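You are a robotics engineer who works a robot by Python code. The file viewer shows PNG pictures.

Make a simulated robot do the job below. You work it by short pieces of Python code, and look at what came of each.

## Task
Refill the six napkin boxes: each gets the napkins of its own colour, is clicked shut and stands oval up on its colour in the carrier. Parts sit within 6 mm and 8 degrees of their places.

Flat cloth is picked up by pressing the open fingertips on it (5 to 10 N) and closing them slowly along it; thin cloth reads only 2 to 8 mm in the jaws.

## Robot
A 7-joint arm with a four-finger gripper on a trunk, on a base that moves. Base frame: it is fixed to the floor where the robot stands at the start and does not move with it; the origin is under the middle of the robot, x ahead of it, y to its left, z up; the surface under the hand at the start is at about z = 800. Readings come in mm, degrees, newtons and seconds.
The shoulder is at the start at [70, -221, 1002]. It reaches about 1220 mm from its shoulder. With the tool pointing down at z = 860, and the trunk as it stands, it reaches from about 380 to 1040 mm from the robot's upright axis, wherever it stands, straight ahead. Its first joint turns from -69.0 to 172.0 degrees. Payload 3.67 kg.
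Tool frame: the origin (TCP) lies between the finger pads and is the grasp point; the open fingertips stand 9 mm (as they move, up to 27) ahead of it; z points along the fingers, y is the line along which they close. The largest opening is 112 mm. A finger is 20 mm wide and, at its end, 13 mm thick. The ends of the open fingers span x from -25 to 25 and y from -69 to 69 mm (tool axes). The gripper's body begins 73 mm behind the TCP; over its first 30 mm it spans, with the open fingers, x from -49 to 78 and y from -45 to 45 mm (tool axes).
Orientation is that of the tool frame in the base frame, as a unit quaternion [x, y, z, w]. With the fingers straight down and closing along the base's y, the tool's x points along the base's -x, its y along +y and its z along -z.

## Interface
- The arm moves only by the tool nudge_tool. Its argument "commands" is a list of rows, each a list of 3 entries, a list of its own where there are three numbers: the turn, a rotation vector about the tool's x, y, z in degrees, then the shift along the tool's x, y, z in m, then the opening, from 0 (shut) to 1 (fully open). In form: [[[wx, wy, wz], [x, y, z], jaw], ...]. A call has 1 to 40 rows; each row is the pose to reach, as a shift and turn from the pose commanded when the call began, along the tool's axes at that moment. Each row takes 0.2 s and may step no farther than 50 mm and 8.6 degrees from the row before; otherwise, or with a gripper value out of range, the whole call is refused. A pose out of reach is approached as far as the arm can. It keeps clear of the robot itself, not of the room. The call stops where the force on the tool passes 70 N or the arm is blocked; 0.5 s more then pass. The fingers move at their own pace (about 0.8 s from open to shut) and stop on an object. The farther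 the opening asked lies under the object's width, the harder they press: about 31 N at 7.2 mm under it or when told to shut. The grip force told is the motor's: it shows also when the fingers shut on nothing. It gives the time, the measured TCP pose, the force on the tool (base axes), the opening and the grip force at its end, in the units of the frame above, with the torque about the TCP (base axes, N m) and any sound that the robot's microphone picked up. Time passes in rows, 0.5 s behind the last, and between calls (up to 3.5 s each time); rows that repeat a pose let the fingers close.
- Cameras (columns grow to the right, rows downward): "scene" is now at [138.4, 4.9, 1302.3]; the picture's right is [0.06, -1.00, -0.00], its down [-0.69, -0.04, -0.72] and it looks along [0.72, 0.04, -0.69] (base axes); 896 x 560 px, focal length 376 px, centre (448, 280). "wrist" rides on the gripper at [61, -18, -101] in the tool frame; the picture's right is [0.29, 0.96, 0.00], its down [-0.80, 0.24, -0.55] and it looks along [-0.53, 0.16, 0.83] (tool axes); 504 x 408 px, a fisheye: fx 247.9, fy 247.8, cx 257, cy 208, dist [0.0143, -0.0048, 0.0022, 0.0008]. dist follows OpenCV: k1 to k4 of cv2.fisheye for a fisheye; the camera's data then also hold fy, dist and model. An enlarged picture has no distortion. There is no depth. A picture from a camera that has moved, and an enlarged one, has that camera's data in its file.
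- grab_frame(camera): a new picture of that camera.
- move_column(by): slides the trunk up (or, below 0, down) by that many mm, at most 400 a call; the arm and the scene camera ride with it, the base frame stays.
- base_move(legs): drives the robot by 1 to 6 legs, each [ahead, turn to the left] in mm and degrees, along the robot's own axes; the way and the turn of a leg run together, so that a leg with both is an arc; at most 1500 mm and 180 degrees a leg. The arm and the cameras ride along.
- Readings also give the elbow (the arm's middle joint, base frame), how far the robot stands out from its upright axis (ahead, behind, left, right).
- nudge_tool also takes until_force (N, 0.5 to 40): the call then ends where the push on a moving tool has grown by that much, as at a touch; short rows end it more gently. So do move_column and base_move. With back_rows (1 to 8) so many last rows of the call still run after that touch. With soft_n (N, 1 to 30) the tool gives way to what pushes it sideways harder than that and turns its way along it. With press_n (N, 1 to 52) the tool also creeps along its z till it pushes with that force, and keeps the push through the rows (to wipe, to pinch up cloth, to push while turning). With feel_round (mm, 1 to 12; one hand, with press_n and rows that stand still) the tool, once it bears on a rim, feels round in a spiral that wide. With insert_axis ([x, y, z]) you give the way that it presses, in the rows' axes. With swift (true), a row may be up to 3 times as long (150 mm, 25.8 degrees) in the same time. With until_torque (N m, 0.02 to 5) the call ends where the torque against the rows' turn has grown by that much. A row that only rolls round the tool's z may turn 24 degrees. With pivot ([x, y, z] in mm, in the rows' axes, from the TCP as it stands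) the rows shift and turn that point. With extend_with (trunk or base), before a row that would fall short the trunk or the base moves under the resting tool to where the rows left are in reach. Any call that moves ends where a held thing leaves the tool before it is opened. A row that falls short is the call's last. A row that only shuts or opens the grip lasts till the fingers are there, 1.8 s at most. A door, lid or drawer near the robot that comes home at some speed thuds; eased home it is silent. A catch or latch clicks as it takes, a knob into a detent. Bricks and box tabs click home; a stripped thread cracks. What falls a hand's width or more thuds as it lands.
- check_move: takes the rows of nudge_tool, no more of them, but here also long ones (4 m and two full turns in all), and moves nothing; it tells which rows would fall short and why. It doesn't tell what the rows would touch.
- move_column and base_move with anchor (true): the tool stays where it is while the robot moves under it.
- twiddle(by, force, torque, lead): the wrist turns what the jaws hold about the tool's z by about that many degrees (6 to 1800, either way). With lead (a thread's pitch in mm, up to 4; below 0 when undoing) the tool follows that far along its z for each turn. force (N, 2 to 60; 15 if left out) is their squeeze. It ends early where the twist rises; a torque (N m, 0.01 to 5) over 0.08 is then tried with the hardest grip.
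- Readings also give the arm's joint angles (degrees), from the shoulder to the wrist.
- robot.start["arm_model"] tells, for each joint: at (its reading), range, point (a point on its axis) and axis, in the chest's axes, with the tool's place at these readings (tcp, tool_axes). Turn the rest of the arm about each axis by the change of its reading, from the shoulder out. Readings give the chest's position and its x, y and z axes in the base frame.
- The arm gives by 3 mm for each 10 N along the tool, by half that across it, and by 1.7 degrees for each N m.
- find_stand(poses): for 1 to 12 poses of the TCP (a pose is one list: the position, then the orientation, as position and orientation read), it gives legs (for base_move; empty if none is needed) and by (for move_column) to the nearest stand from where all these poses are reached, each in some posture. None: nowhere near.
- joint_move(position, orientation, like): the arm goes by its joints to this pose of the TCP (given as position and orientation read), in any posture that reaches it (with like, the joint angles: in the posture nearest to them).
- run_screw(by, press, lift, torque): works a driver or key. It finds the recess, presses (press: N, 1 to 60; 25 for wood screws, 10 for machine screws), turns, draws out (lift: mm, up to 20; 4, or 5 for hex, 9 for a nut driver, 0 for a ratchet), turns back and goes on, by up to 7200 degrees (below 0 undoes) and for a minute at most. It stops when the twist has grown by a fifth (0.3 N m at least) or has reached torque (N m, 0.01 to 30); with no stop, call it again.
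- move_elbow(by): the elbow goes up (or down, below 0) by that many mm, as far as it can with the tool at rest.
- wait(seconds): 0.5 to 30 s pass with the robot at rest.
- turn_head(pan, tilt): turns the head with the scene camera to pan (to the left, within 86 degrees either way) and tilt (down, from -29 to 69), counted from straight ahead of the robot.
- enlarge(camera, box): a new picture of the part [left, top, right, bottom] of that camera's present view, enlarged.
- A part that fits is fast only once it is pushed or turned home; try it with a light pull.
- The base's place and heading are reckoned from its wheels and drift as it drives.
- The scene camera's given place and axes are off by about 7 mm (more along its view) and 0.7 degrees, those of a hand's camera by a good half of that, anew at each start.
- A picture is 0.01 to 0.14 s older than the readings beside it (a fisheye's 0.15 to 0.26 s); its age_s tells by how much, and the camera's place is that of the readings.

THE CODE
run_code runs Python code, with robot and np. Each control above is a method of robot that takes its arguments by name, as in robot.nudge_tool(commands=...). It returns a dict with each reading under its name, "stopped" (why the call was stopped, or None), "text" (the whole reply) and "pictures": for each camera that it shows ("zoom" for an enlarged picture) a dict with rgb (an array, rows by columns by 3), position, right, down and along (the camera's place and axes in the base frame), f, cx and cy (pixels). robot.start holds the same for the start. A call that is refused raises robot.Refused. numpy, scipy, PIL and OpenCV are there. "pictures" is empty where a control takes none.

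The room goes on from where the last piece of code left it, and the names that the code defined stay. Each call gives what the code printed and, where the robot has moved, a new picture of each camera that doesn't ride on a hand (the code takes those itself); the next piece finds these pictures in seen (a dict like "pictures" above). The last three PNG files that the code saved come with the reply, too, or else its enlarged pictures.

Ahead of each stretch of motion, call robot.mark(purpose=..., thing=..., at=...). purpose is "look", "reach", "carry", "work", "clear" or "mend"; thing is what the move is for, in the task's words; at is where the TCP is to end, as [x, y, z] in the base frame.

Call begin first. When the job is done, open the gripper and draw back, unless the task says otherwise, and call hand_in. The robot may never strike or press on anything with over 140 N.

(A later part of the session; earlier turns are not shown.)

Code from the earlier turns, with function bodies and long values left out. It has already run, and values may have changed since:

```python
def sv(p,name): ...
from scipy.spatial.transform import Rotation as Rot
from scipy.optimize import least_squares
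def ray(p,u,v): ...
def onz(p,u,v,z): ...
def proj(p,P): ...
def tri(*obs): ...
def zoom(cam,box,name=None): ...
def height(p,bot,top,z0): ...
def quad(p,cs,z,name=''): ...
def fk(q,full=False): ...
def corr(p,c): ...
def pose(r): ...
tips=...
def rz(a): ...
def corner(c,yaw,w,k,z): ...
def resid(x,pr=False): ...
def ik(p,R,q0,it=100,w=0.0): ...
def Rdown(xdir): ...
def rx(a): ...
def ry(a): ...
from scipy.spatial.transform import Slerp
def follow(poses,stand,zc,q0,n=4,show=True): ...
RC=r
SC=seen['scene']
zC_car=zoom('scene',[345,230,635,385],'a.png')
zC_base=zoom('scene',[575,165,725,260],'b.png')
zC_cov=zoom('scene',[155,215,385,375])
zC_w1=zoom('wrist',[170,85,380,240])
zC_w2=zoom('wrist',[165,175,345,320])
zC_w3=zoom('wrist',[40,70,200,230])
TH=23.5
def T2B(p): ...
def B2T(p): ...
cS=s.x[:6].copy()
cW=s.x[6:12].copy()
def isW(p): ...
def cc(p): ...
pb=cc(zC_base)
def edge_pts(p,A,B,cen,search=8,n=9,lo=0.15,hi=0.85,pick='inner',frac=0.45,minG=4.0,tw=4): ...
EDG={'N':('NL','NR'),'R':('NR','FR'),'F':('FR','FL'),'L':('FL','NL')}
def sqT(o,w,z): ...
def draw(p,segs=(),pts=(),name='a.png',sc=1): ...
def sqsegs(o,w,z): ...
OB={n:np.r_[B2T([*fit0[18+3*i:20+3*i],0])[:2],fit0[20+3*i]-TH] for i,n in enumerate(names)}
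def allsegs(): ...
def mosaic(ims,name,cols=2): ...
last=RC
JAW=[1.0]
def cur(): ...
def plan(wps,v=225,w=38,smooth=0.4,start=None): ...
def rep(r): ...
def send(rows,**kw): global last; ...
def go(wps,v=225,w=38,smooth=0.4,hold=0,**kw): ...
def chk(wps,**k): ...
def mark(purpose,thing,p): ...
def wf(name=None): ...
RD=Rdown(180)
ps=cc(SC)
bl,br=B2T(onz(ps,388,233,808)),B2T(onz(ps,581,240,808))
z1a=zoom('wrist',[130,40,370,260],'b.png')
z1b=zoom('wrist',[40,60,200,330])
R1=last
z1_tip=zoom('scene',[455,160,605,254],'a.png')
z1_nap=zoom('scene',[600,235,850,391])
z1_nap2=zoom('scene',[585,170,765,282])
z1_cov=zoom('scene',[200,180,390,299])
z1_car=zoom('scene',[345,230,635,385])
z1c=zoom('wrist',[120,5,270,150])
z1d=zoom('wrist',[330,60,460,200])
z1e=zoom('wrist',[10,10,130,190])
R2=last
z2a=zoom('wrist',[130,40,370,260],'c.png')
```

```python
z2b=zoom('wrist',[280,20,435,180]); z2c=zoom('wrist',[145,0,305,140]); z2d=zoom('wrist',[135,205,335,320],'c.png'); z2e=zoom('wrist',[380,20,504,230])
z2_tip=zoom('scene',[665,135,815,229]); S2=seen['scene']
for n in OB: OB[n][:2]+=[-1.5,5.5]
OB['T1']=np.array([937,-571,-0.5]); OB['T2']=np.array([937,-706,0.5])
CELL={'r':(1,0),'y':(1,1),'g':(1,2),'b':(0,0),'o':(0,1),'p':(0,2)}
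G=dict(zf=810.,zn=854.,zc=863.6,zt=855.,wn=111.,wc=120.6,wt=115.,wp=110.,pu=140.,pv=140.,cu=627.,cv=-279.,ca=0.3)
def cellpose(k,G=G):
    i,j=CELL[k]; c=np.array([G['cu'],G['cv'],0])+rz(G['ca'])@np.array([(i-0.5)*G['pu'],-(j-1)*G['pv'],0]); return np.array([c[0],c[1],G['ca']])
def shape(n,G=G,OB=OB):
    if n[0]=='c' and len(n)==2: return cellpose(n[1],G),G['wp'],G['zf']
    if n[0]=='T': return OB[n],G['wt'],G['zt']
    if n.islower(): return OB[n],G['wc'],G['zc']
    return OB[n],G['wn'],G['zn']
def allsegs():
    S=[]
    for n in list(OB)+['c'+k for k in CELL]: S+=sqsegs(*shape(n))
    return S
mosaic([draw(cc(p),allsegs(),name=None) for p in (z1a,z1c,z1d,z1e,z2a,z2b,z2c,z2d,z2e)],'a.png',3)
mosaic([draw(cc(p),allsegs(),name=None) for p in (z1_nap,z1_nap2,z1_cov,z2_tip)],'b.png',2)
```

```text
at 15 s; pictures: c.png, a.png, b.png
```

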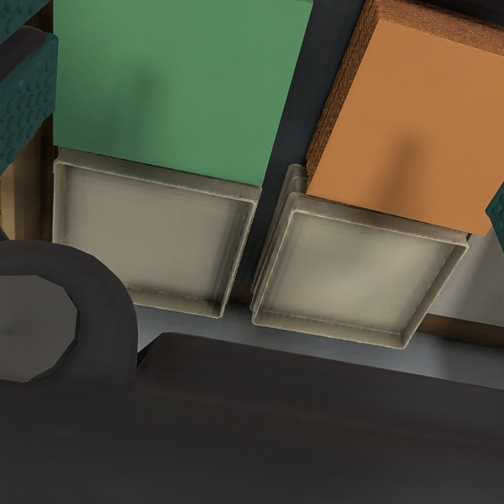

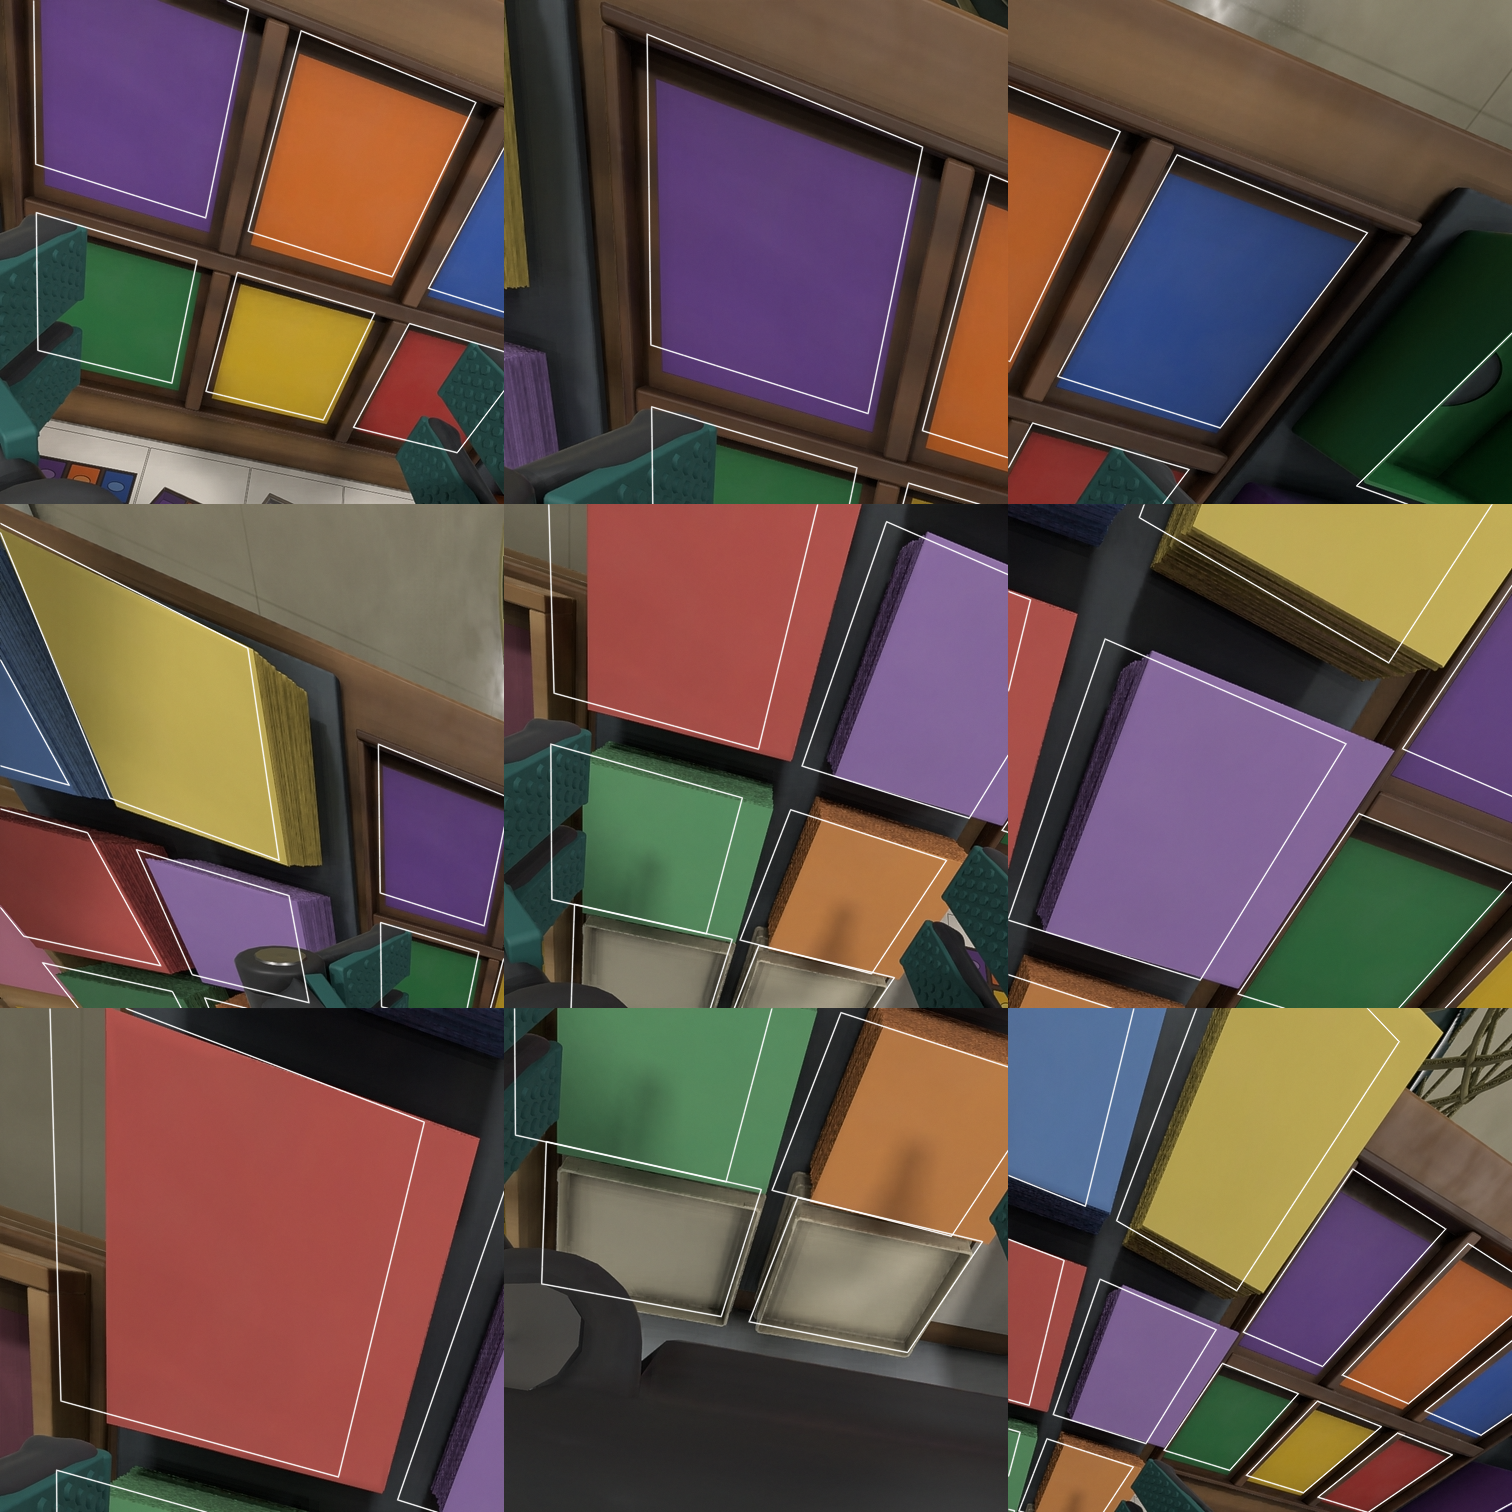

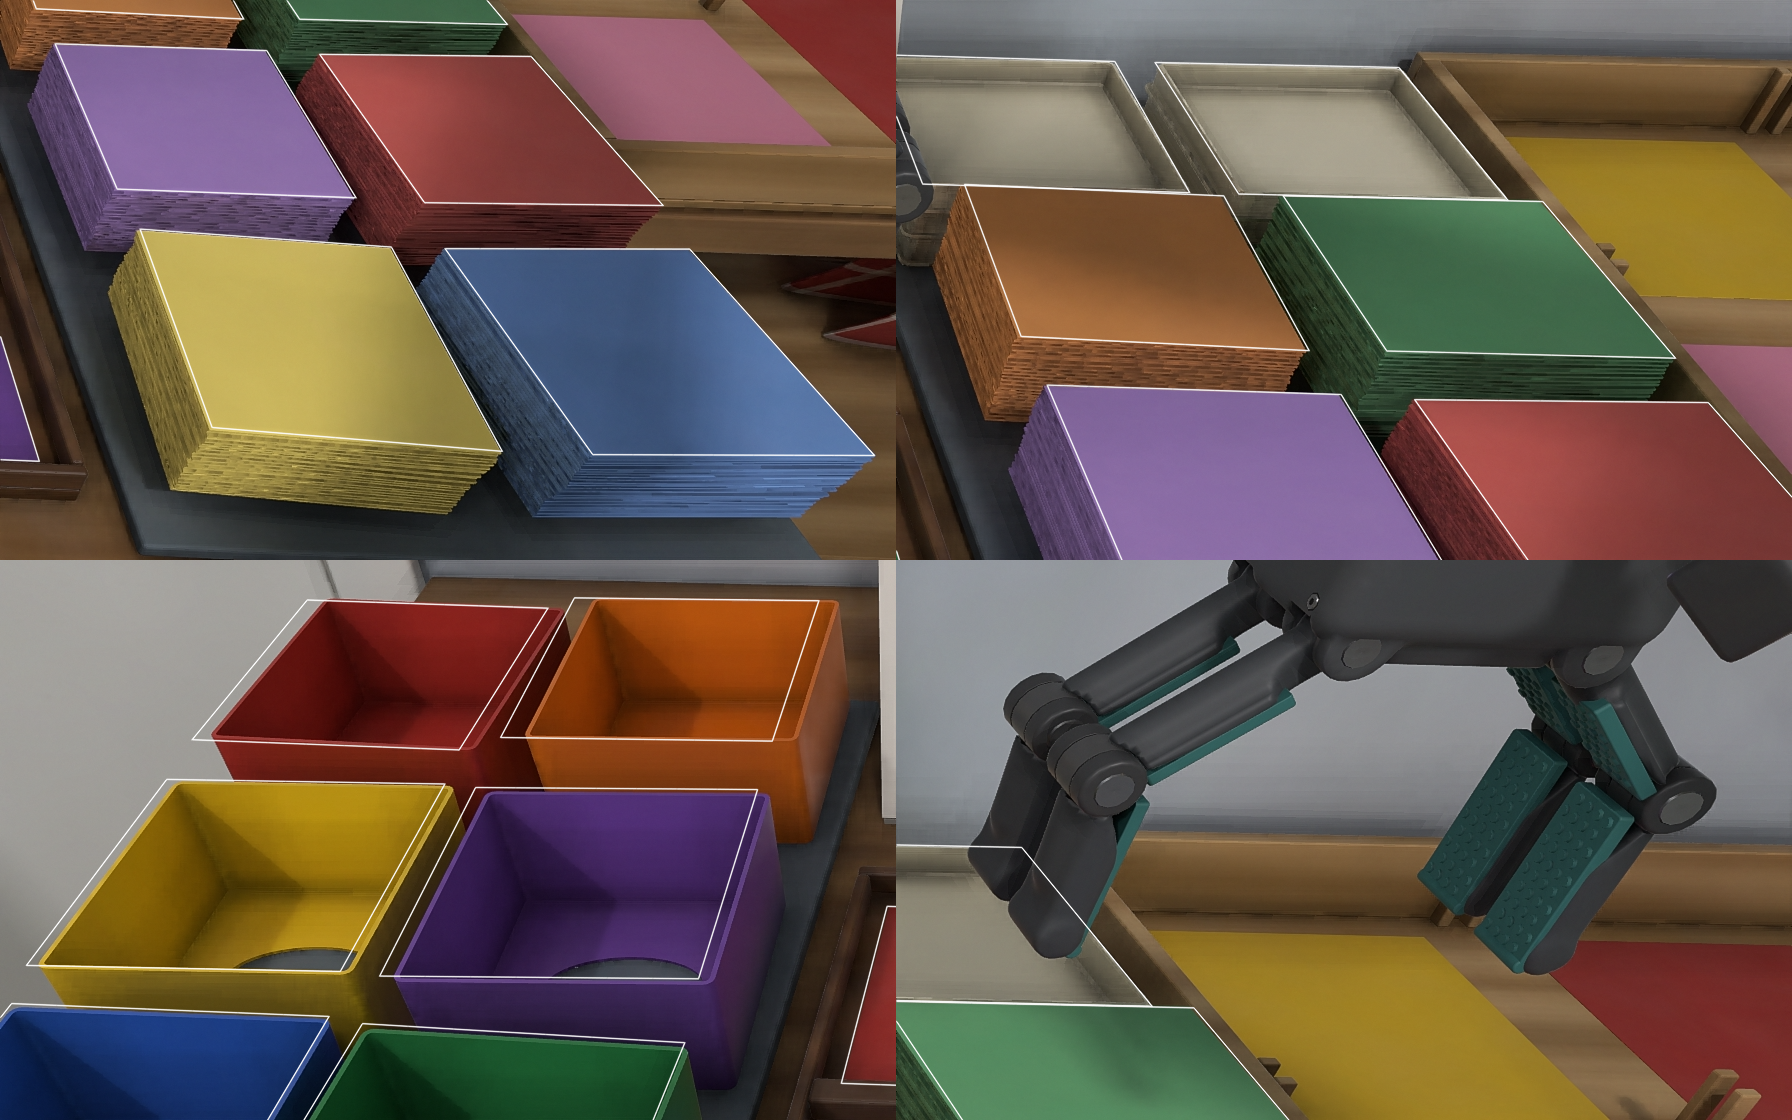

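```python
def tag(v,*ps):
    for p in ps: p['view']=v
tag('C',zC_w1,zC_w2,zC_w3); tag('1',z1a,z1b,z1c,z1d,z1e); tag('2',z2a,z2b,z2c,z2d,z2e)
CO=[(z1a,'co',dict(NR=(299,54),NL=(470,117),FL=(389,286),FR=(251,245))),(z1a,'cy',dict(NR=(239,285),NL=(375,321),FL=(330,424),FR=(212,398))),
(z1a,'cp',dict(NL=(246,36),FL=(208,231),FR=(43,183))),(z1a,'cg',dict(NL=(200,272),FL=(179,390))),(z1d,'cb',dict(NR=(168,168),NL=(350,240),FL=(214,428),FR=(50,390))),
(z2b,'P',dict(NR=(143,148),NL=(385,245),FL=(228,484),FR=(40,427))),(z2c,'R',dict(NL=(479,130),FL=(383,485),FR=(106,413))),(z2a,'O',dict(NR=(316,318),FR=(264,443))),(z2a,'G',dict(NL=(268,301),FL=(233,437))),
(z2d,'T1',dict(NR=(293,208),NL=(469,243),FL=(404,349),FR=(251,322))),(z2d,'T2',dict(NR=(53,160),NL=(257,198),FL=(222,318))),(z1e,'Y',dict(NL=(252,146),FL=(288,360),FR=(108,294))),
(z1_nap,'Y',dict(NL=(212,428),NR=(502,452),FR=(392,246),FL=(140,229))),(z1_nap,'B',dict(NL=(593,454),NR=(874,455),FR=(690,249),FL=(445,248))),(z1_nap,'P',dict(NL=(116,189),NR=(355,198),FR=(267,50),FL=(55,44))),(z1_nap,'R',dict(NL=(424,202),NR=(662,205),FR=(531,56),FL=(320,55))),
(z1_nap2,'O',dict(NL=(124,336),NR=(412,350),FR=(328,195),FL=(69,185))),(z1_nap2,'G',dict(NL=(491,351),NR=(778,357),FR=(647,201),FL=(386,196))),
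(zC_base,'T2',dict(NL=(476,255),NR=(794,262),FR=(667,106),FL=(380,100))),(zC_base,'T1',dict(NL=(103,243),NR=(418,253),FR=(326,98))),
(zC_car,'cr',dict(FL=(137,112),FR=(299,117))),(zC_car,'cy',dict(FL=(344,119),FR=(510,123))),(zC_car,'cg',dict(FL=(556,125),FR=(724,130))),(zC_car,'cb',dict(FL=(96,264),FR=(283,270))),(zC_car,'co',dict(FL=(335,273),FR=(526,279))),(zC_car,'cp',dict(FL=(580,282),FR=(774,289))),
(zC_cov,'b',dict(NL=(64,396),NR=(339,407),FR=(453,214),FL=(213,207))),(zC_cov,'g',dict(NL=(357,417),NR=(640,437),FR=(717,237),FL=(472,223))),
(z1_cov,'y',dict(NL=(38,408),NR=(353,414),FR=(457,226),FL=(175,222))),(z1_cov,'p',dict(NL=(393,420),NR=(713,424),FR=(771,233),FL=(486,230))),(z1_cov,'r',dict(NL=(210,178),NR=(475,191),FR=(566,49),FL=(327,40))),(z1_cov,'o',dict(NL=(524,177),NR=(799,181),FR=(840,40),FL=(594,39))),
(zC_w1,'g',dict(NR=(76,134),NL=(272,196),FL=(210,351),FR=(46,305))),(zC_w1,'b',dict(NR=(285,205),NL=(454,257),FL=(370,396),FR=(225,358))),(zC_w2,'p',dict(NR=(64,114),NL=(257,152),FL=(217,283),FR=(51,254))),(zC_w2,'y',dict(NR=(280,162),NL=(453,198),FL=(382,318),FR=(234,289)))]
TIPS=[(z1_tip,R1,(181,455),(25,56)),(z1_tip,R1,(673,473),(25,-56)),(z2_tip,R2,(616,412),(25,-56)),(z2_tip,R2,(580,377),(5,-56)),(z2_tip,R2,(558,352),(-5,-56)),(z2_tip,R2,(523,318),(-25,-56)),(z2_tip,R2,(183,395),(25,56))]+[(p,robot.start,uv,T[:2]) for p,uv,T in tips]
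GK=list(G); VW=['C','1','2']; VC={v:np.zeros(6) for v in VW}
def unpack(x):
    g=dict(zip(GK,x[12:12+len(GK)])); k=12+len(GK); ob={n:x[k+3*i:k+3*i+3] for i,n in enumerate(OB)}; k+=3*len(OB)
    vc={v:x[k+6*i:k+6*i+6] for i,v in enumerate(VW)}; return x[:6],x[6:12],g,ob,vc
def pack(): return np.r_[cS,cW,[G[k] for k in GK],np.ravel([OB[n] for n in OB]),np.ravel([VC[v] for v in VW])]
def camx(p,a,b,vc): return corr(p,b+vc.get(p.get('view'),0) if isW(p) else a)
def prior(a,b,vc):
    return list(a/np.array([6,6,12,.5,.5,.5]))+list(b/np.array([3,3,6,.35,.35,.35]))+list(np.ravel([vc[v]/np.array([.6,.6,.6,.08,.08,.08]) for v in VW]))
def tipres(a,b):
    res=[]
    for p,rr,uv,T in TIPS:
        P_,R_=pose(rr); res+=list((proj(corr(p,b if isW(p) else a),P_+R_@np.array([*T,9]))[0]-uv)/(6 if isW(p) else 4))
    return res
def res2(x):
    a,b,g,ob,vc=unpack(x); res=[]
    for p,n,d in CO:
        c=sqT(*shape(n,g,ob)); res+=list(((proj(camx(p,a,b,vc),[c[k] for k in d])-np.array(list(d.values())))/1.5).ravel())
    return np.array(res+tipres(a,b)+prior(a,b,vc))
s2=least_squares(res2,pack(),loss='soft_l1')
a,b,g,ob,vc=unpack(s2.x); print(s2.cost,a,b,{k:round(v,1) for k,v in g.items()},ob,vc,sep='\n')
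print(np.sqrt(np.diag(np.linalg.inv(s2.jac.T@s2.jac)))[:25]); print(np.array(tipres(a,b)))
```

```text
68.0663993095379
[-5.61 -0.21 -1.29  0.16 -0.69 -0.48]
[-0.54 -2.09  2.05 -0.05  0.39 -0.16]
{'zf': np.float64(808.8), 'zn': np.float64(865.4), 'zc': np.float64(864.0), 'zt': np.float64(849.7), 'wn': np.float64(107.7), 'wc': np.float64(120.6), 'wt': np.float64(115.4), 'wp': np.float64(109.3), 'pu': np.float64(139.6), 'pv': np.float64(140.1), 'cu': np.float64(636.5), 'cv': np.float64(-274.3), 'ca': np.float64(1.4)}
{'b': array([551.97, 154.08,   0.9 ]), 'g': array([548.28,  21.5 ,  -0.41]), 'y': array([694.76, 160.61,   2.43]), 'p': array([698.19,  25.12,   3.24]), 'o': array([857.62,  28.97,   3.17]), 'r': array([844.05, 163.51,  -0.68]), 'Y': array([ 548.08, -572.09,   -2.21]), 'B': array([ 551.38, -708.56,    3.82]), 'P': array([ 684.66, -569.87,    0.99]), 'R': array([ 687.2, -705.8,    2.9]), 'O': array([ 821.23, -567.49,   -0.85]), 'G': array([ 823.32, -702.37,    1.9 ]), 'T1': array([ 958.55, -563.19,    1.1 ]), 'T2': array([ 961.28, -699.9 ,    1.35])}
{'C': array([-0.12, -0.14,  0.18,  0.02, -0.01, -0.01]), '1': array([-0.27,  0.22, -0.07,  0.01, -0.  ,  0.  ]), '2': array([ 0.21,  0.53, -0.05, -0.07,  0.02,  0.01])}
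[1.29 0.87 0.58 0.09 0.09 0.06 0.75 0.71 0.74 0.15 0.16 0.13 1.43 0.81 1.65 1.05 0.27 0.57 0.49 0.56 0.81 0.54 1.27 0.47 0.14]
[ 0.17  0.84 -0.25  1.43  0.26 -0.72 -0.67 -1.78  0.03 -0.26 -0.47 -0.91  0.21 -0.39  0.11 -0.1   0.05 -0.11  0.43 -0.31  0.04  0.11  0.34 -0.78 -0.12 -0.37
  0.03 -0.66 -0.22 -0.52  0.07 -0.94 -0.08  0.02  0.31 -0.2   0.32  0.46]
at 15 s; pictures: none, as the robot has not moved
```

```python
def adopt(x):
    global cS,cW
    a,b,g,ob,vc=unpack(x); cS=a.copy(); cW=b.copy(); G.update({k:float(v) for k,v in g.items()})
    for n in ob: OB[n]=ob[n].copy()
    for v in vc: VC[v]=vc[v].copy()
adopt(s2.x)
def cc(p): return camx(p,cS,cW,VC)
EL=[(z1a,'co','NRFL'),(z1a,'cy','RFL'),(z1c,'cp','NRFL'),(z1a,'cg','L'),(z1d,'cb','NRF'),(z1e,'Y','NFLR'),(z2b,'P','NRFL'),(z2c,'R','NRFL'),(z2a,'O','NRF'),(z2a,'G','NLF'),(z2e,'cp','L'),(z2e,'cg','LN'),(z2e,'cy','LN'),(z2e,'co','LN'),
(zC_w3,'co','LN'),(zC_w3,'cp','L'),
(z1_nap,'Y','NRFL'),(z1_nap,'B','NRFL'),(z1_nap,'P','NRFL'),(z1_nap,'R','NRFL'),(z1_nap2,'O','NRFL'),(z1_nap2,'G','NRFL')]+[(z1_car,'c'+k,'RF' if k in 'rb' else 'RFL' if k in 'yo' else 'RF') for k in CELL]
def collect(EL,search=5):
    out=[]
    for p,n,es in EL:
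        o,w,z=shape(n); c=sqT(o,w,z); cen=T2B([o[0],o[1],z]); pc=cc(p)
        for e in es:
            q=edge_pts(pc,c[EDG[e][0]],c[EDG[e][1]],cen,search=search,minG=2.5)
            if len(q)>=3: out.append((p,n,e,np.array(q)))
    return out
def lineres(pc,A,B,q):
    a,b=proj(pc,[A,B]); t=(b-a)/np.linalg.norm(b-a); return (q-a)@np.array([-t[1],t[0]])
def res3(x):
    a,b,g,ob,vc=unpack(x); res=[]
    for p,n,e,q in EP:
        c=sqT(*shape(n,g,ob)); res+=list(lineres(camx(p,a,b,vc),c[EDG[e][0]],c[EDG[e][1]],q)/1.2)
    for p,n,d in CO:
        c=sqT(*shape(n,g,ob)); res+=list(((proj(camx(p,a,b,vc),[c[k] for k in d])-np.array(list(d.values())))/3).ravel())
    return np.array(res+tipres(a,b)+prior(a,b,vc))
for it in range(2):
    EP=collect(EL); s3=least_squares(res3,pack(),loss='soft_l1'); adopt(s3.x)
print(s3.cost,cS,cW,{k:round(v,1) for k,v in G.items()},OB,VC,sep='\n'); print(np.array(tipres(cS,cW)))
def dr(p): return draw(cc(p),allsegs(),[x for pp,n,e,q in EP if pp is p for x in q],name=None)
mosaic([dr(p) for p in (z1a,z1c,z1d,z1e,z2a,z2b,z2c,z2d,z2e)],'a.png',3)
mosaic([dr(p) for p in (z1_nap,z1_nap2,z1_cov,z1_car)],'b.png',2)
print('napk h',[height(cc(z1_nap),b_,t_,823) for b_,t_ in [((172,489),(212,428)),((537,517),(593,454))]])
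```

```text
82.1596036674568
[-6.29 -0.43 -1.18  0.14 -0.64 -0.45]
[-0.54 -2.19  2.31 -0.04  0.33 -0.19]
{'zf': 807.6, 'zn': 864.0, 'zc': 865.0, 'zt': 848.8, 'wn': 108.8, 'wc': 120.2, 'wt': 115.5, 'wp': 109.8, 'pu': 139.8, 'pv': 140.0, 'cu': 637.1, 'cv': -273.9, 'ca': 1.2}
{'b': array([551.36, 153.18,   0.85]), 'g': array([547.67,  21.06,  -0.38]), 'y': array([693.68, 159.55,   2.36]), 'p': array([697.01,  24.49,   3.21]), 'o': array([855.98,  28.17,   3.11]), 'r': array([842.46, 162.29,  -0.72]), 'Y': array([ 548.41, -571.95,   -1.78]), 'B': array([ 551.44, -709.25,    3.93]), 'P': array([ 685.08, -569.98,    0.99]), 'R': array([ 687.97, -706.73,    3.01]), 'O': array([ 822.21, -567.  ,   -0.6 ]), 'G': array([ 825.43, -703.05,    2.12]), 'T1': array([ 959.28, -563.81,    1.1 ]), 'T2': array([ 962.14, -700.78,    1.35])}
{'C': array([-0.44, -0.34,  0.13,  0.01,  0.03,  0.03]), '1': array([ 0.  ,  0.3 , -0.21,  0.  ,  0.02,  0.03]), '2': array([ 0.04,  0.53,  0.15, -0.04, -0.07, -0.12])}
[ 0.44  0.84  0.01  1.39  0.2  -0.88 -0.74 -1.94 -0.04 -0.42 -0.55 -1.07  0.24 -0.52  0.14  0.08  0.08  0.04  0.45 -0.16  0.05  0.24  0.53 -0.7   0.05 -0.27
  0.18 -0.56 -0.09 -0.41  0.11 -0.91 -0.04  0.08  0.34 -0.14  0.35  0.53]
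napk h [np.float64(42.80713590614539), np.float64(42.33586778731342)]
at 15 s; pictures: a.png, b.png
```

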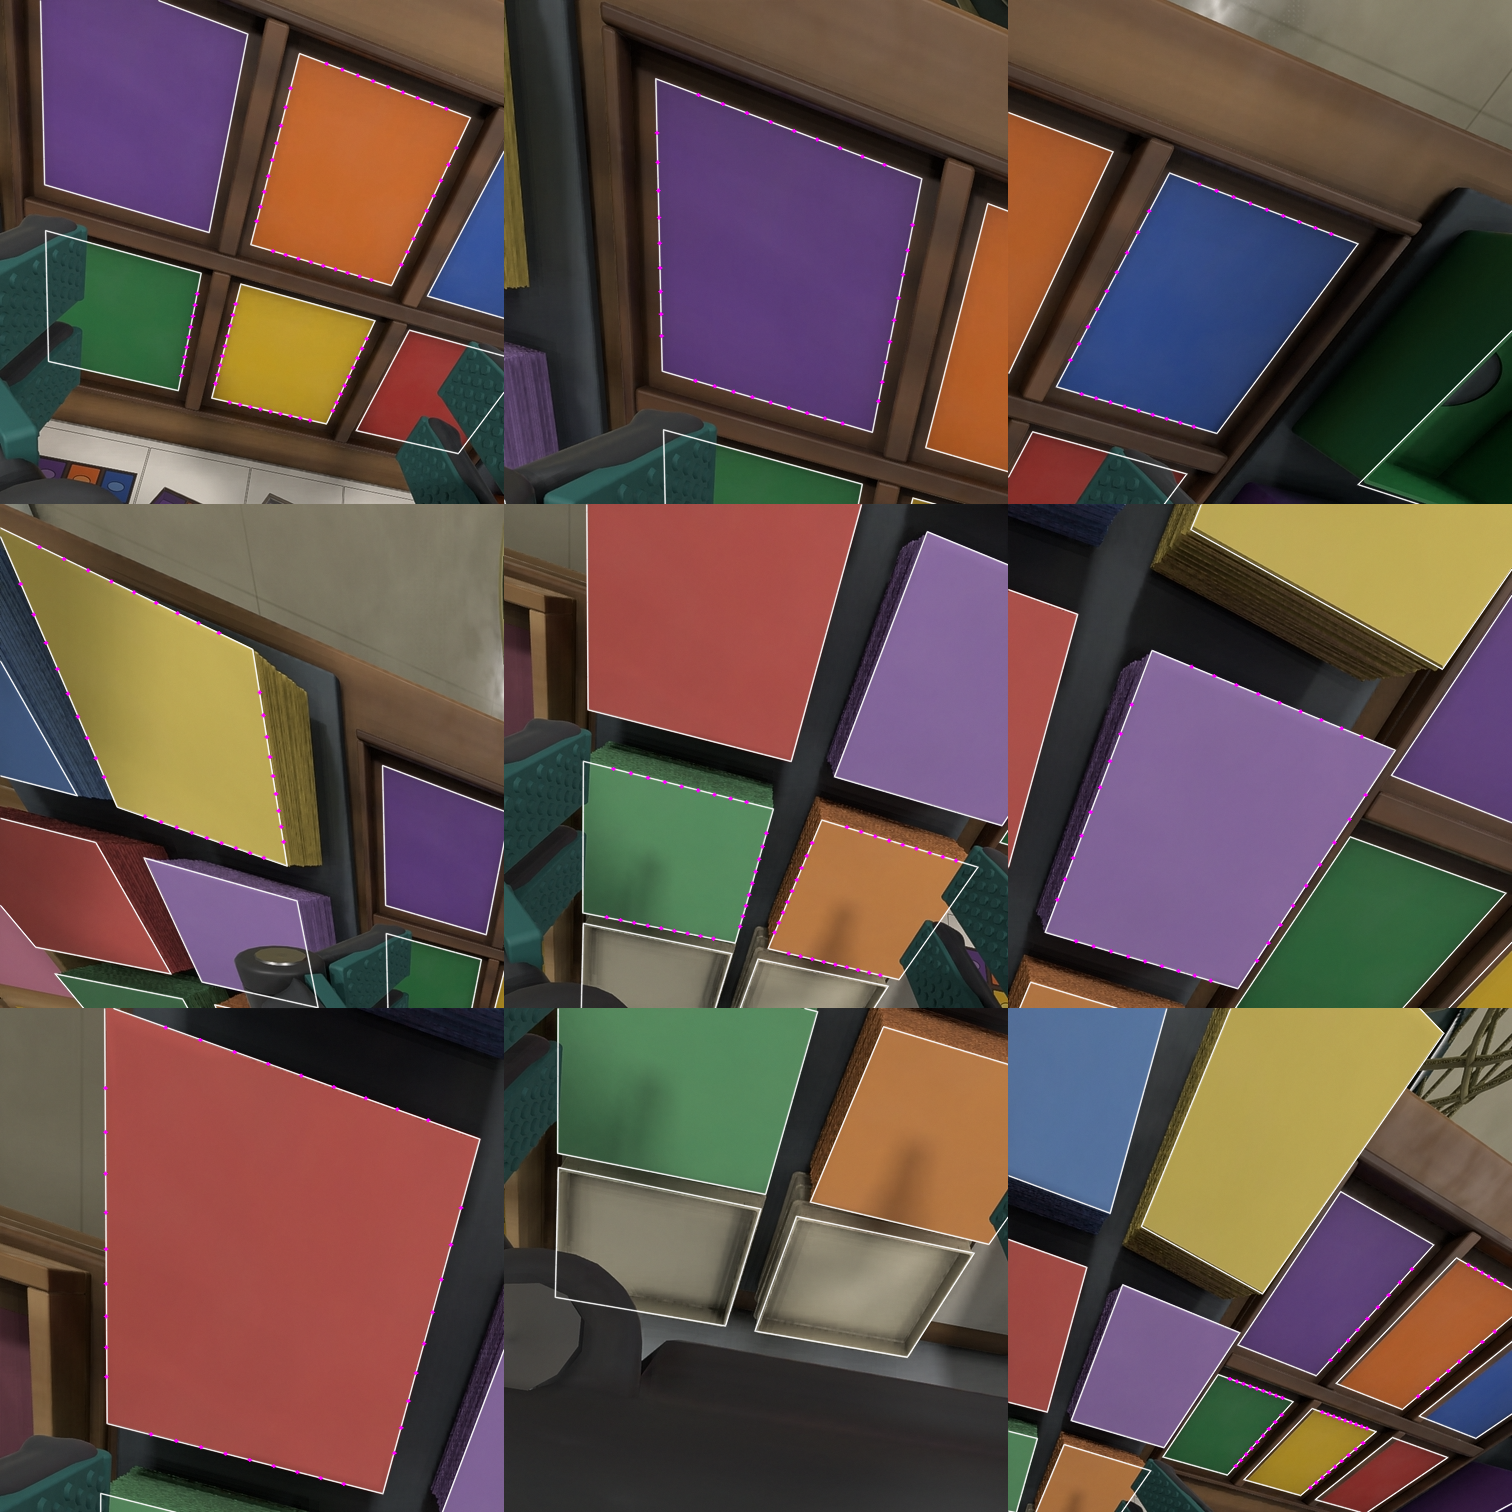

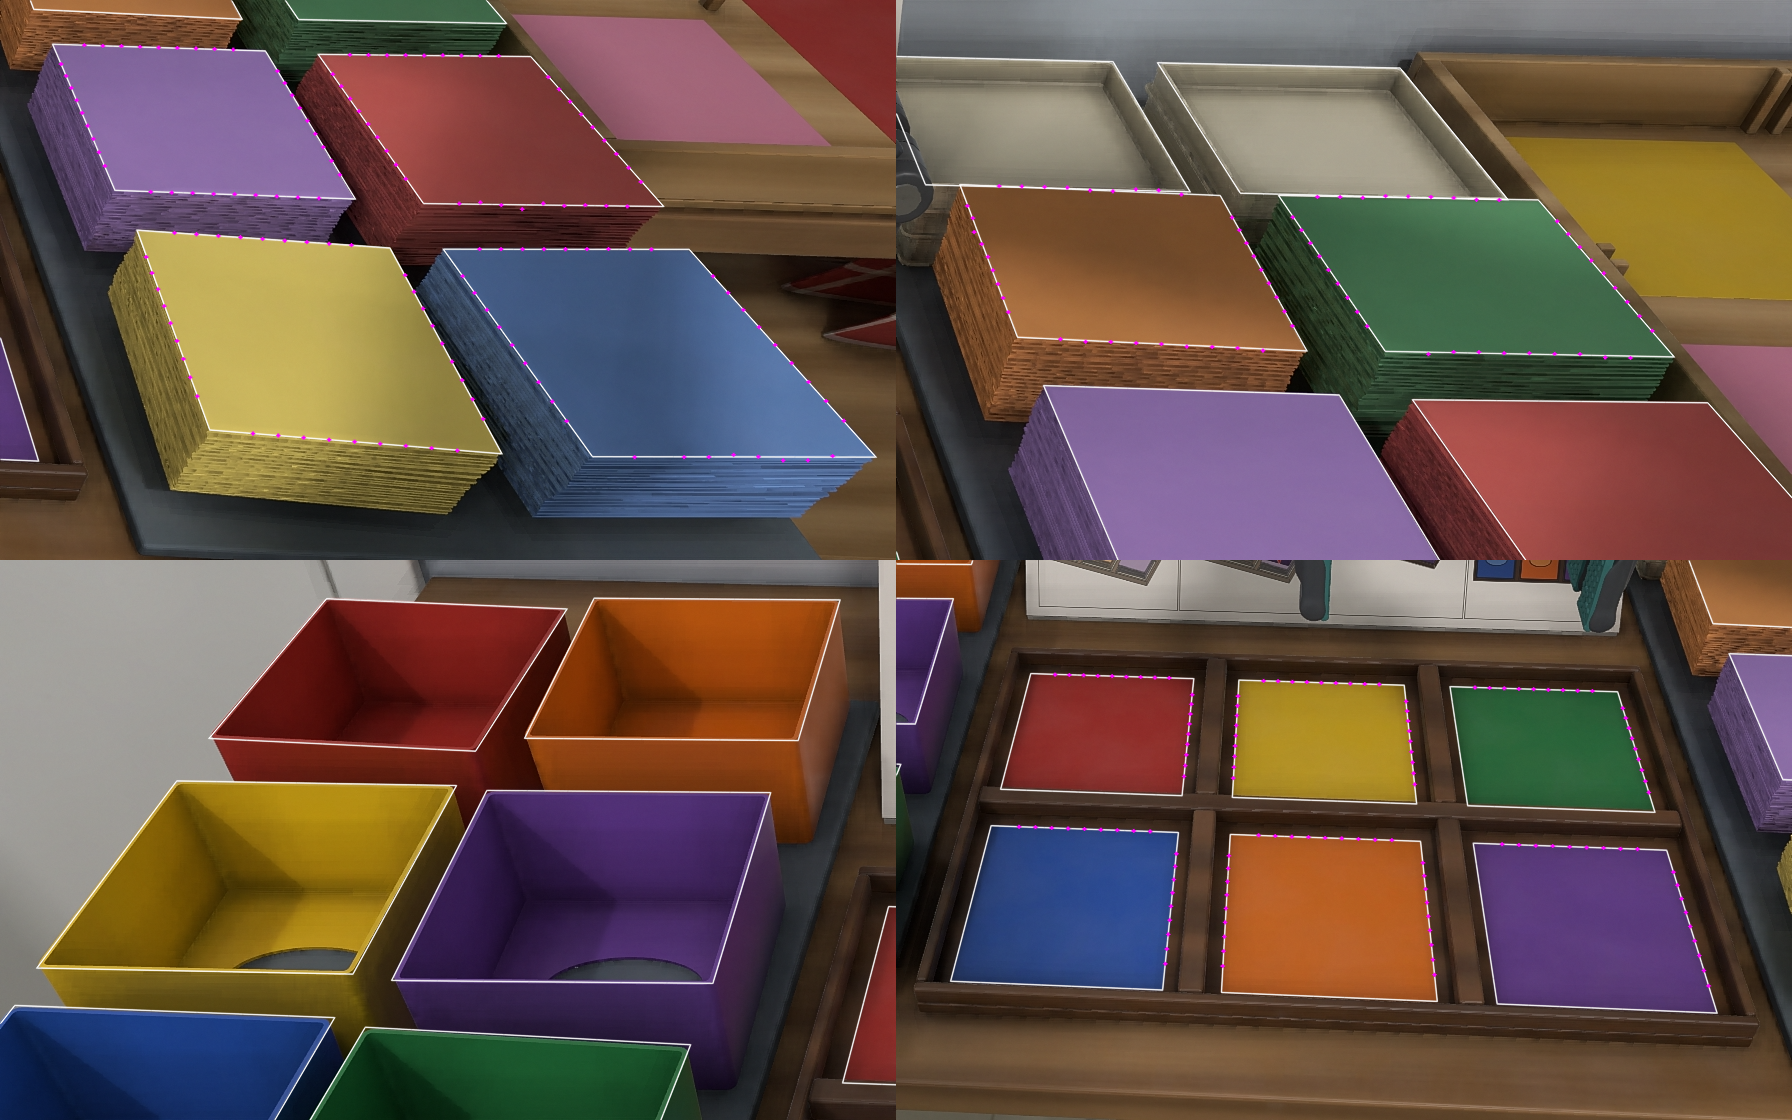

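```python
def tT(*obs):
    X,e=tri(*[(cc(p),u,v) for p,u,v in obs]); return B2T(X),e
print('divider',tT((z1a,219,252),(zC_car,565,258)),tT((z1a,236,256),(zC_car,541,257)),tT((z1a,267,18),(zC_car,590,442)),tT((z1a,289,25),(zC_car,562,441)))
def plane(p,a,b):
    o,d1=ray(cc(p),*a); _,d2=ray(cc(p),*b); n=np.cross(d1,d2); return o,n
o1,n1=plane(z2a,(72,100),(72,210))
for uv in [(520,57),(640,200)]:
    o,d=ray(cc(z1_nap2),*uv); print('rail',B2T(o+d*((o1-o)@n1)/(d@n1)))
print('wall/table back',B2T(onz(cc(z1_cov),430,17,800)),B2T(onz(cc(z1_cov),870,25,800)))
print('carrier outer',[B2T(onz(cc(zC_car),*uv,819)) for uv in [(20,421),(864,457),(744,106),(119,87)]])
print('mat R',[B2T(onz(cc(z1_nap),*uv,806)) for uv in [(140,548),(790,520)]])
print('tray h',height(cc(zC_base),(76,340),(103,243),806))
zt=zoom('scene',[665,150,735,194],'a.png')
```

```text
divider (array([ 631.28, -349.72,  819.28]), [0.6, 0.6]) (array([ 630.73, -336.93,  819.34]), [0.4, 0.4]) (array([ 506.22, -352.71,  818.7 ]), [0.1, 0.1]) (array([ 505.63, -339.86,  818.71]), [1.1, 1.1])
rail [1014.79 -758.11  858.32]
rail [ 892.82 -762.33  857.17]
wall/table back [1040.27  241.71  800.  ] [1048.4   -10.23  800.  ]
carrier outer [array([498.21, -67.73, 819.  ]), array([ 506.8, -485.3,  819. ]), array([ 778.53, -478.96,  819.  ]), array([769.58, -64.02, 819.  ])]
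mat R [array([ 477.38, -503.57,  806.  ]), array([ 510.01, -778.83,  806.  ])]
tray h 43.54511584502643
at 15 s; pictures: a.png
```

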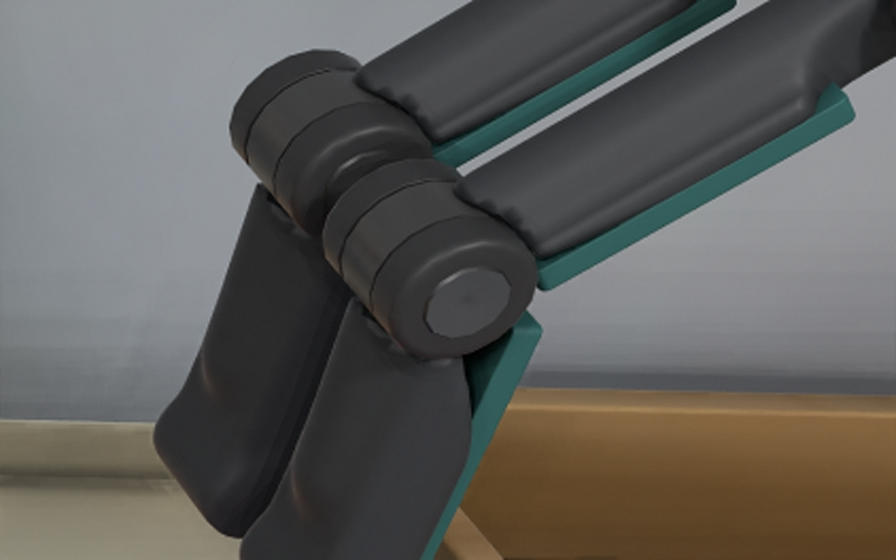

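```python
zr=zoom('wrist',[105,40,185,130],'a.png')
zr2=zoom('wrist',[110,200,190,290],'b.png')
o1,n1=plane(z2a,(45,110),(45,210))
for uv in [(520,57),(640,200)]:
    o,d=ray(cc(z1_nap2),*uv); print('rail',B2T(o+d*((o1-o)@n1)/(d@n1)))
```

```text
rail [1076.85 -795.61  825.75]
rail [ 935.73 -792.86  830.81]
at 15 s; pictures: a.png, b.png
```

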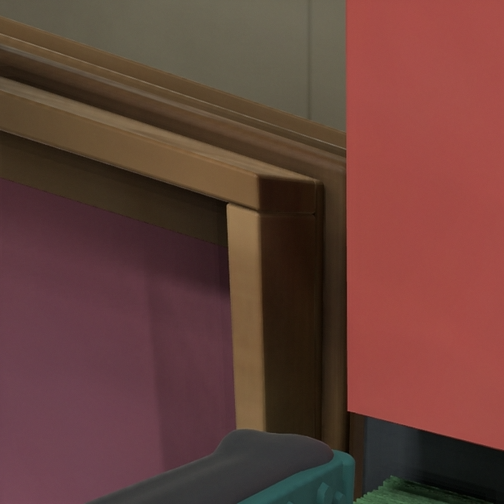

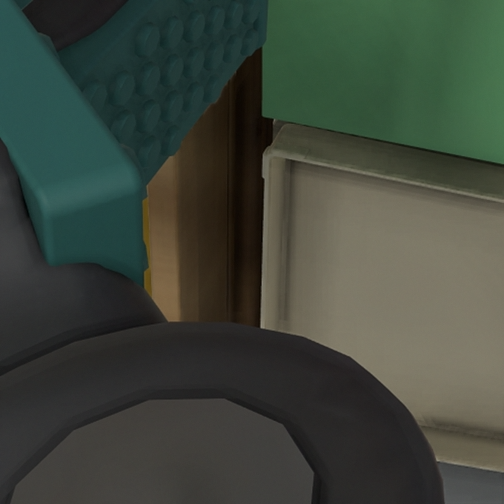

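```python
def tipz(w): return 27-55.7*(1-np.sqrt(1-((w-30)/2/55.7)**2))
def Ryaw(a): return Rdown(180+a)
def loc(o,du,dv,z): return np.array([o[0],o[1],0])+rz(o[2])@np.array([du,dv,z])
o=OB['T2']; pg=loc(o,0,-57,893)
go([((pg[0]-25,pg[1]+8,935),Ryaw(o[2]),20),(pg,None,None,120)])
W3=wf('a.png'); R3=last
z3a=zoom('wrist',[190,110,420,320],'b.png'); z3s=zoom('scene',[655,150,745,206],'c.png')
```

```text
t 17.3 T [ 961.03 -756.56  897.  ] x [-1.   -0.02 -0.  ] z [ 0.  0. -1.] F [ 0.12 -0.49  0.7 ] Tq [ 0.01 -0.01 -0.02] w 19.5 gf 0.0 stop None q [ 101.   45.   83.   56.   96.   95. -170.]
   >> joints allow a turn about the tool's z of: [340.0, 0.0]
at 17 s; pictures: scene, a.png, b.png, c.png
```

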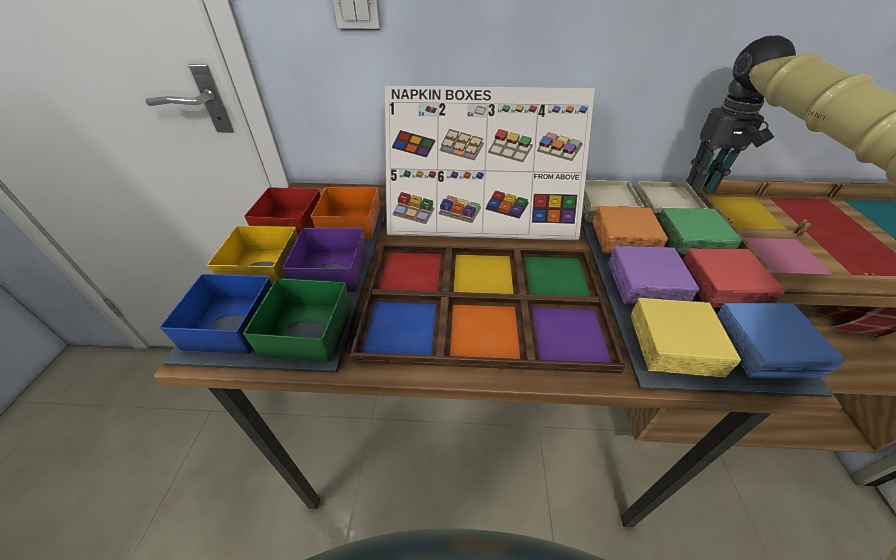

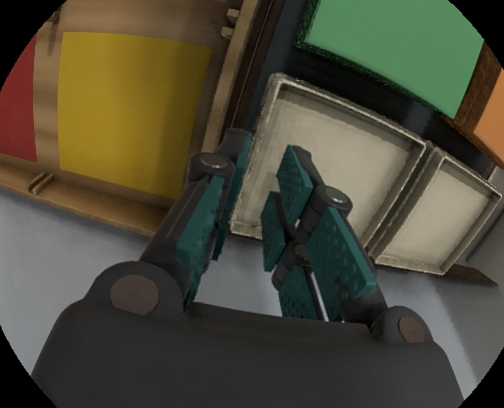

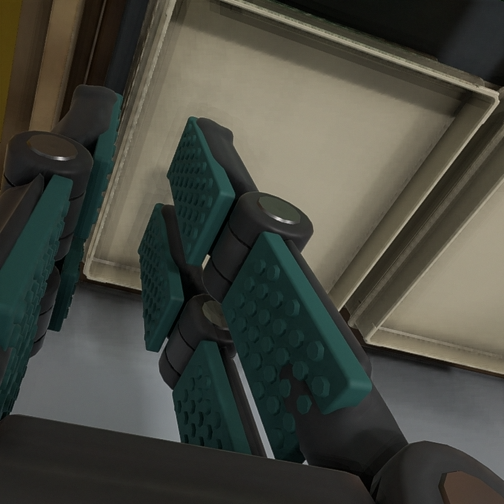

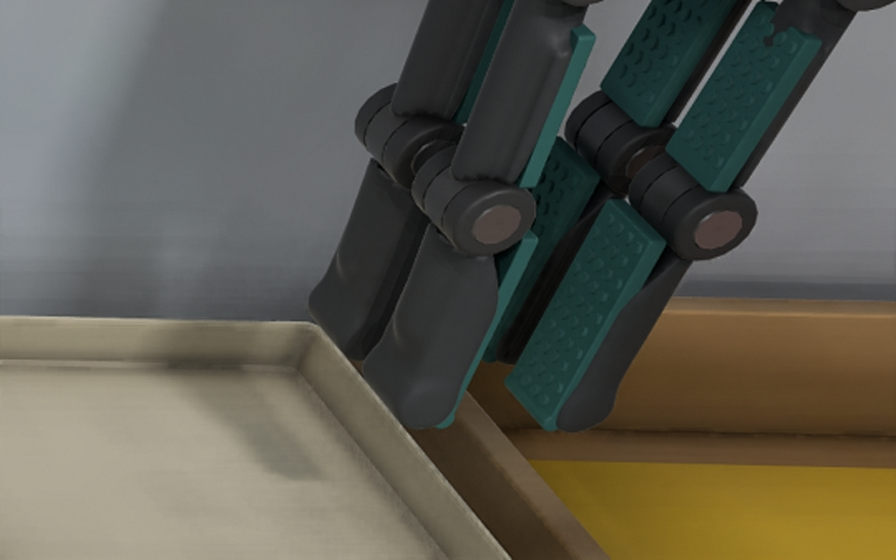

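```python
print(last['text'])
z3b=zoom('wrist',[215,55,440,275])
def tipsegs(r):
    P_,R_=pose(r); w=r['gripper_width']; S=[]
    for sy in (1,-1):
        for a,b in ((5,25),(-25,-5)): S.append((P_+R_@np.array([a,sy*w/2,tipz(w)]),P_+R_@np.array([b,sy*w/2,tipz(w)])))
    return S
draw(cc(z3b),allsegs()+tipsegs(last),name='a.png',sc=2)
draw(cc(z3s),allsegs()+tipsegs(last),name='b.png')
z3c=zoom('wrist',[255,65,325,125],'c.png')
```

```text
t: 17.3
position: [1183.0, -310.6, 897.0]
orientation: [-0.215, 0.977, 0.001, 0.0]
force: [0.3, -0.4, 0.7]
wrist_torque: [0.01, -0.01, -0.02]
gripper_width: 19.5
grip_force: 0.0
joint angles: [101.0, 44.6, 83.2, 56.3, 96.1, 95.2, -169.8]
elbow: [771.8, -551.7, 1074.5]
joints allow a turn about the tool's z of: [340.0, 0.0]
trunk travel left (down, up): [-450.0, 390.0]
robot x, y, heading: [124.9, -228.5, 23.7]
stands out: [984.0, 280.0, 300.0, 643.0]
chest position: [126.3, -224.6, 1000.5]
chest axes: [[0.9164, 0.4002, -0.0005], [-0.4002, 0.9164, 0.0007], [0.0007, -0.0004, 1.0]]
head pan, tilt: [3.3, 43.6]
at 17 s; pictures: a.png, b.png, c.png
```

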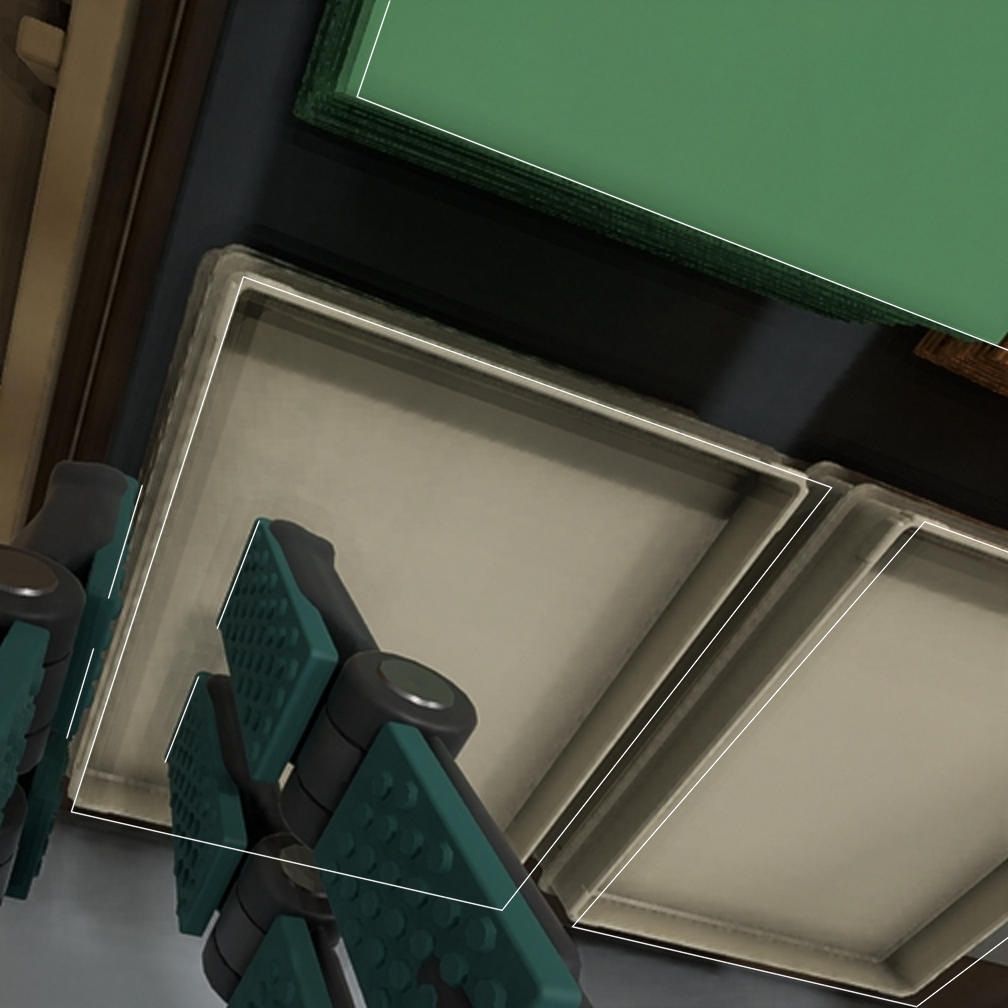

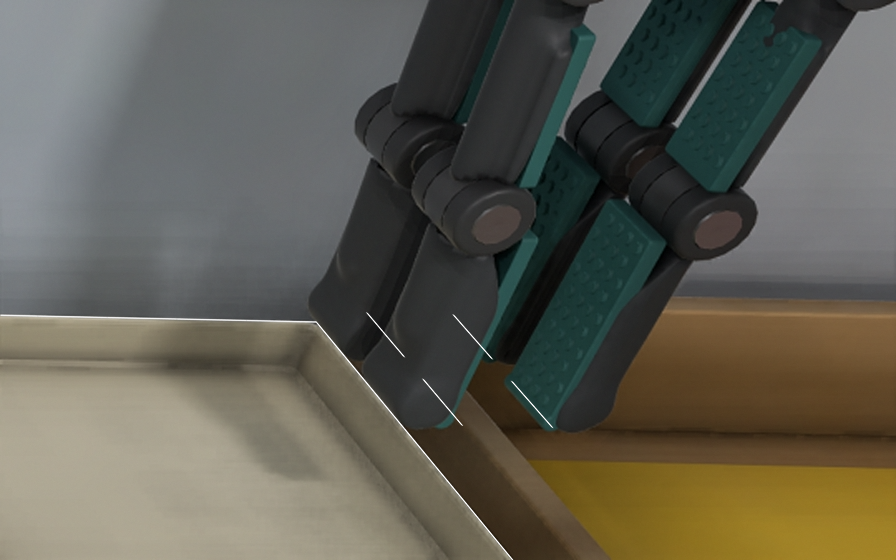

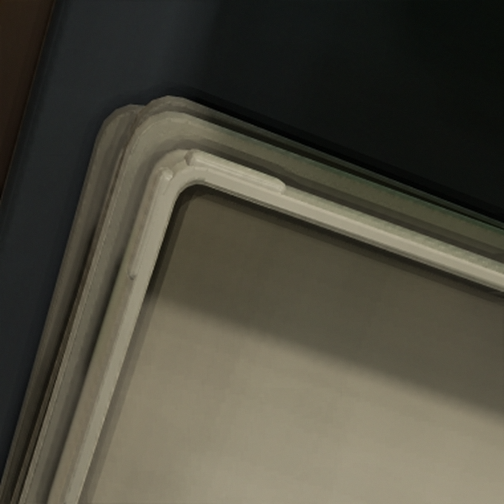

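```python
tag('3',z3a,z3b,z3c); VW.append('3'); VC['3']=np.zeros(6)
CO+=[(z3b,'T2',dict(NR=(116,136),NL=(405,243),FR=(34,404))),(z3b,'T1',dict(NR=(452,256),FR=(286,460),FL=(455,499))),(z3b,'G',dict(FR=(170.5,46.5),FL=(484,171)))]
s2=least_squares(res3,pack(),loss='soft_l1'); adopt(s2.x)
EL.append((z3b,'G','FR'))
EP=collect(EL); s3=least_squares(res3,pack(),loss='soft_l1'); adopt(s3.x)
print(s3.cost,cS,cW,{k:round(v,1) for k,v in G.items()},OB,VC,sep='\n')
draw(cc(z3b),allsegs()+tipsegs(last),name='a.png',sc=2)
q=np.array(last['joint angles']); A_=np.array(last['chest axes']).T
for rr in (robot.start,RC,R1,R2,R3):
    A_=np.array(rr['chest axes']).T; print(B2T(A_@fk(np.array(rr['joint angles']))[0]+rr['chest position'])-B2T(rr['position']))
```

```text
95.52938894145538
[-6.73 -0.34 -1.16  0.13 -0.61 -0.42]
[-0.64 -1.88  2.56 -0.02  0.34 -0.12]
{'zf': 806.8, 'zn': 863.3, 'zc': 864.4, 'zt': 847.8, 'wn': 108.9, 'wc': 120.4, 'wt': 115.5, 'wp': 110.0, 'pu': 140.0, 'pv': 140.2, 'cu': 637.6, 'cv': -273.8, 'ca': 1.1}
{'b': array([552.03, 153.81,   0.81]), 'g': array([548.23,  21.49,  -0.42]), 'y': array([694.53, 160.07,   2.31]), 'p': array([697.75,  24.83,   3.17]), 'o': array([856.86,  28.39,   3.07]), 'r': array([843.43, 162.68,  -0.76]), 'Y': array([ 548.61, -572.26,   -1.82]), 'B': array([ 551.56, -709.76,    3.9 ]), 'P': array([ 685.47, -570.37,    0.94]), 'R': array([ 688.26, -707.33,    2.96]), 'O': array([ 822.79, -567.5 ,   -0.64]), 'G': array([ 825.92, -703.77,    2.1 ]), 'T1': array([ 959.87, -564.44,    1.3 ]), 'T2': array([ 963.25, -701.75,    1.22])}
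{'C': array([-0.32, -0.24,  0.2 ,  0.  ,  0.04,  0.02]), '1': array([-0.12,  0.16,  0.04,  0.01,  0.01,  0.01]), '2': array([-0.46,  0.19,  0.33, -0.03, -0.11, -0.16]), '3': array([ 0.58,  0.84, -0.47, -0.01,  0.02,  0.05])}
[ 0.22 -0.29 -0.58]
[-0.38 -0.82 -0.11]
[0.35 0.17 0.57]
[-0.79 -1.1  -0.78]
[ 0.13  1.04 -0.53]
at 17 s; pictures: a.png
```

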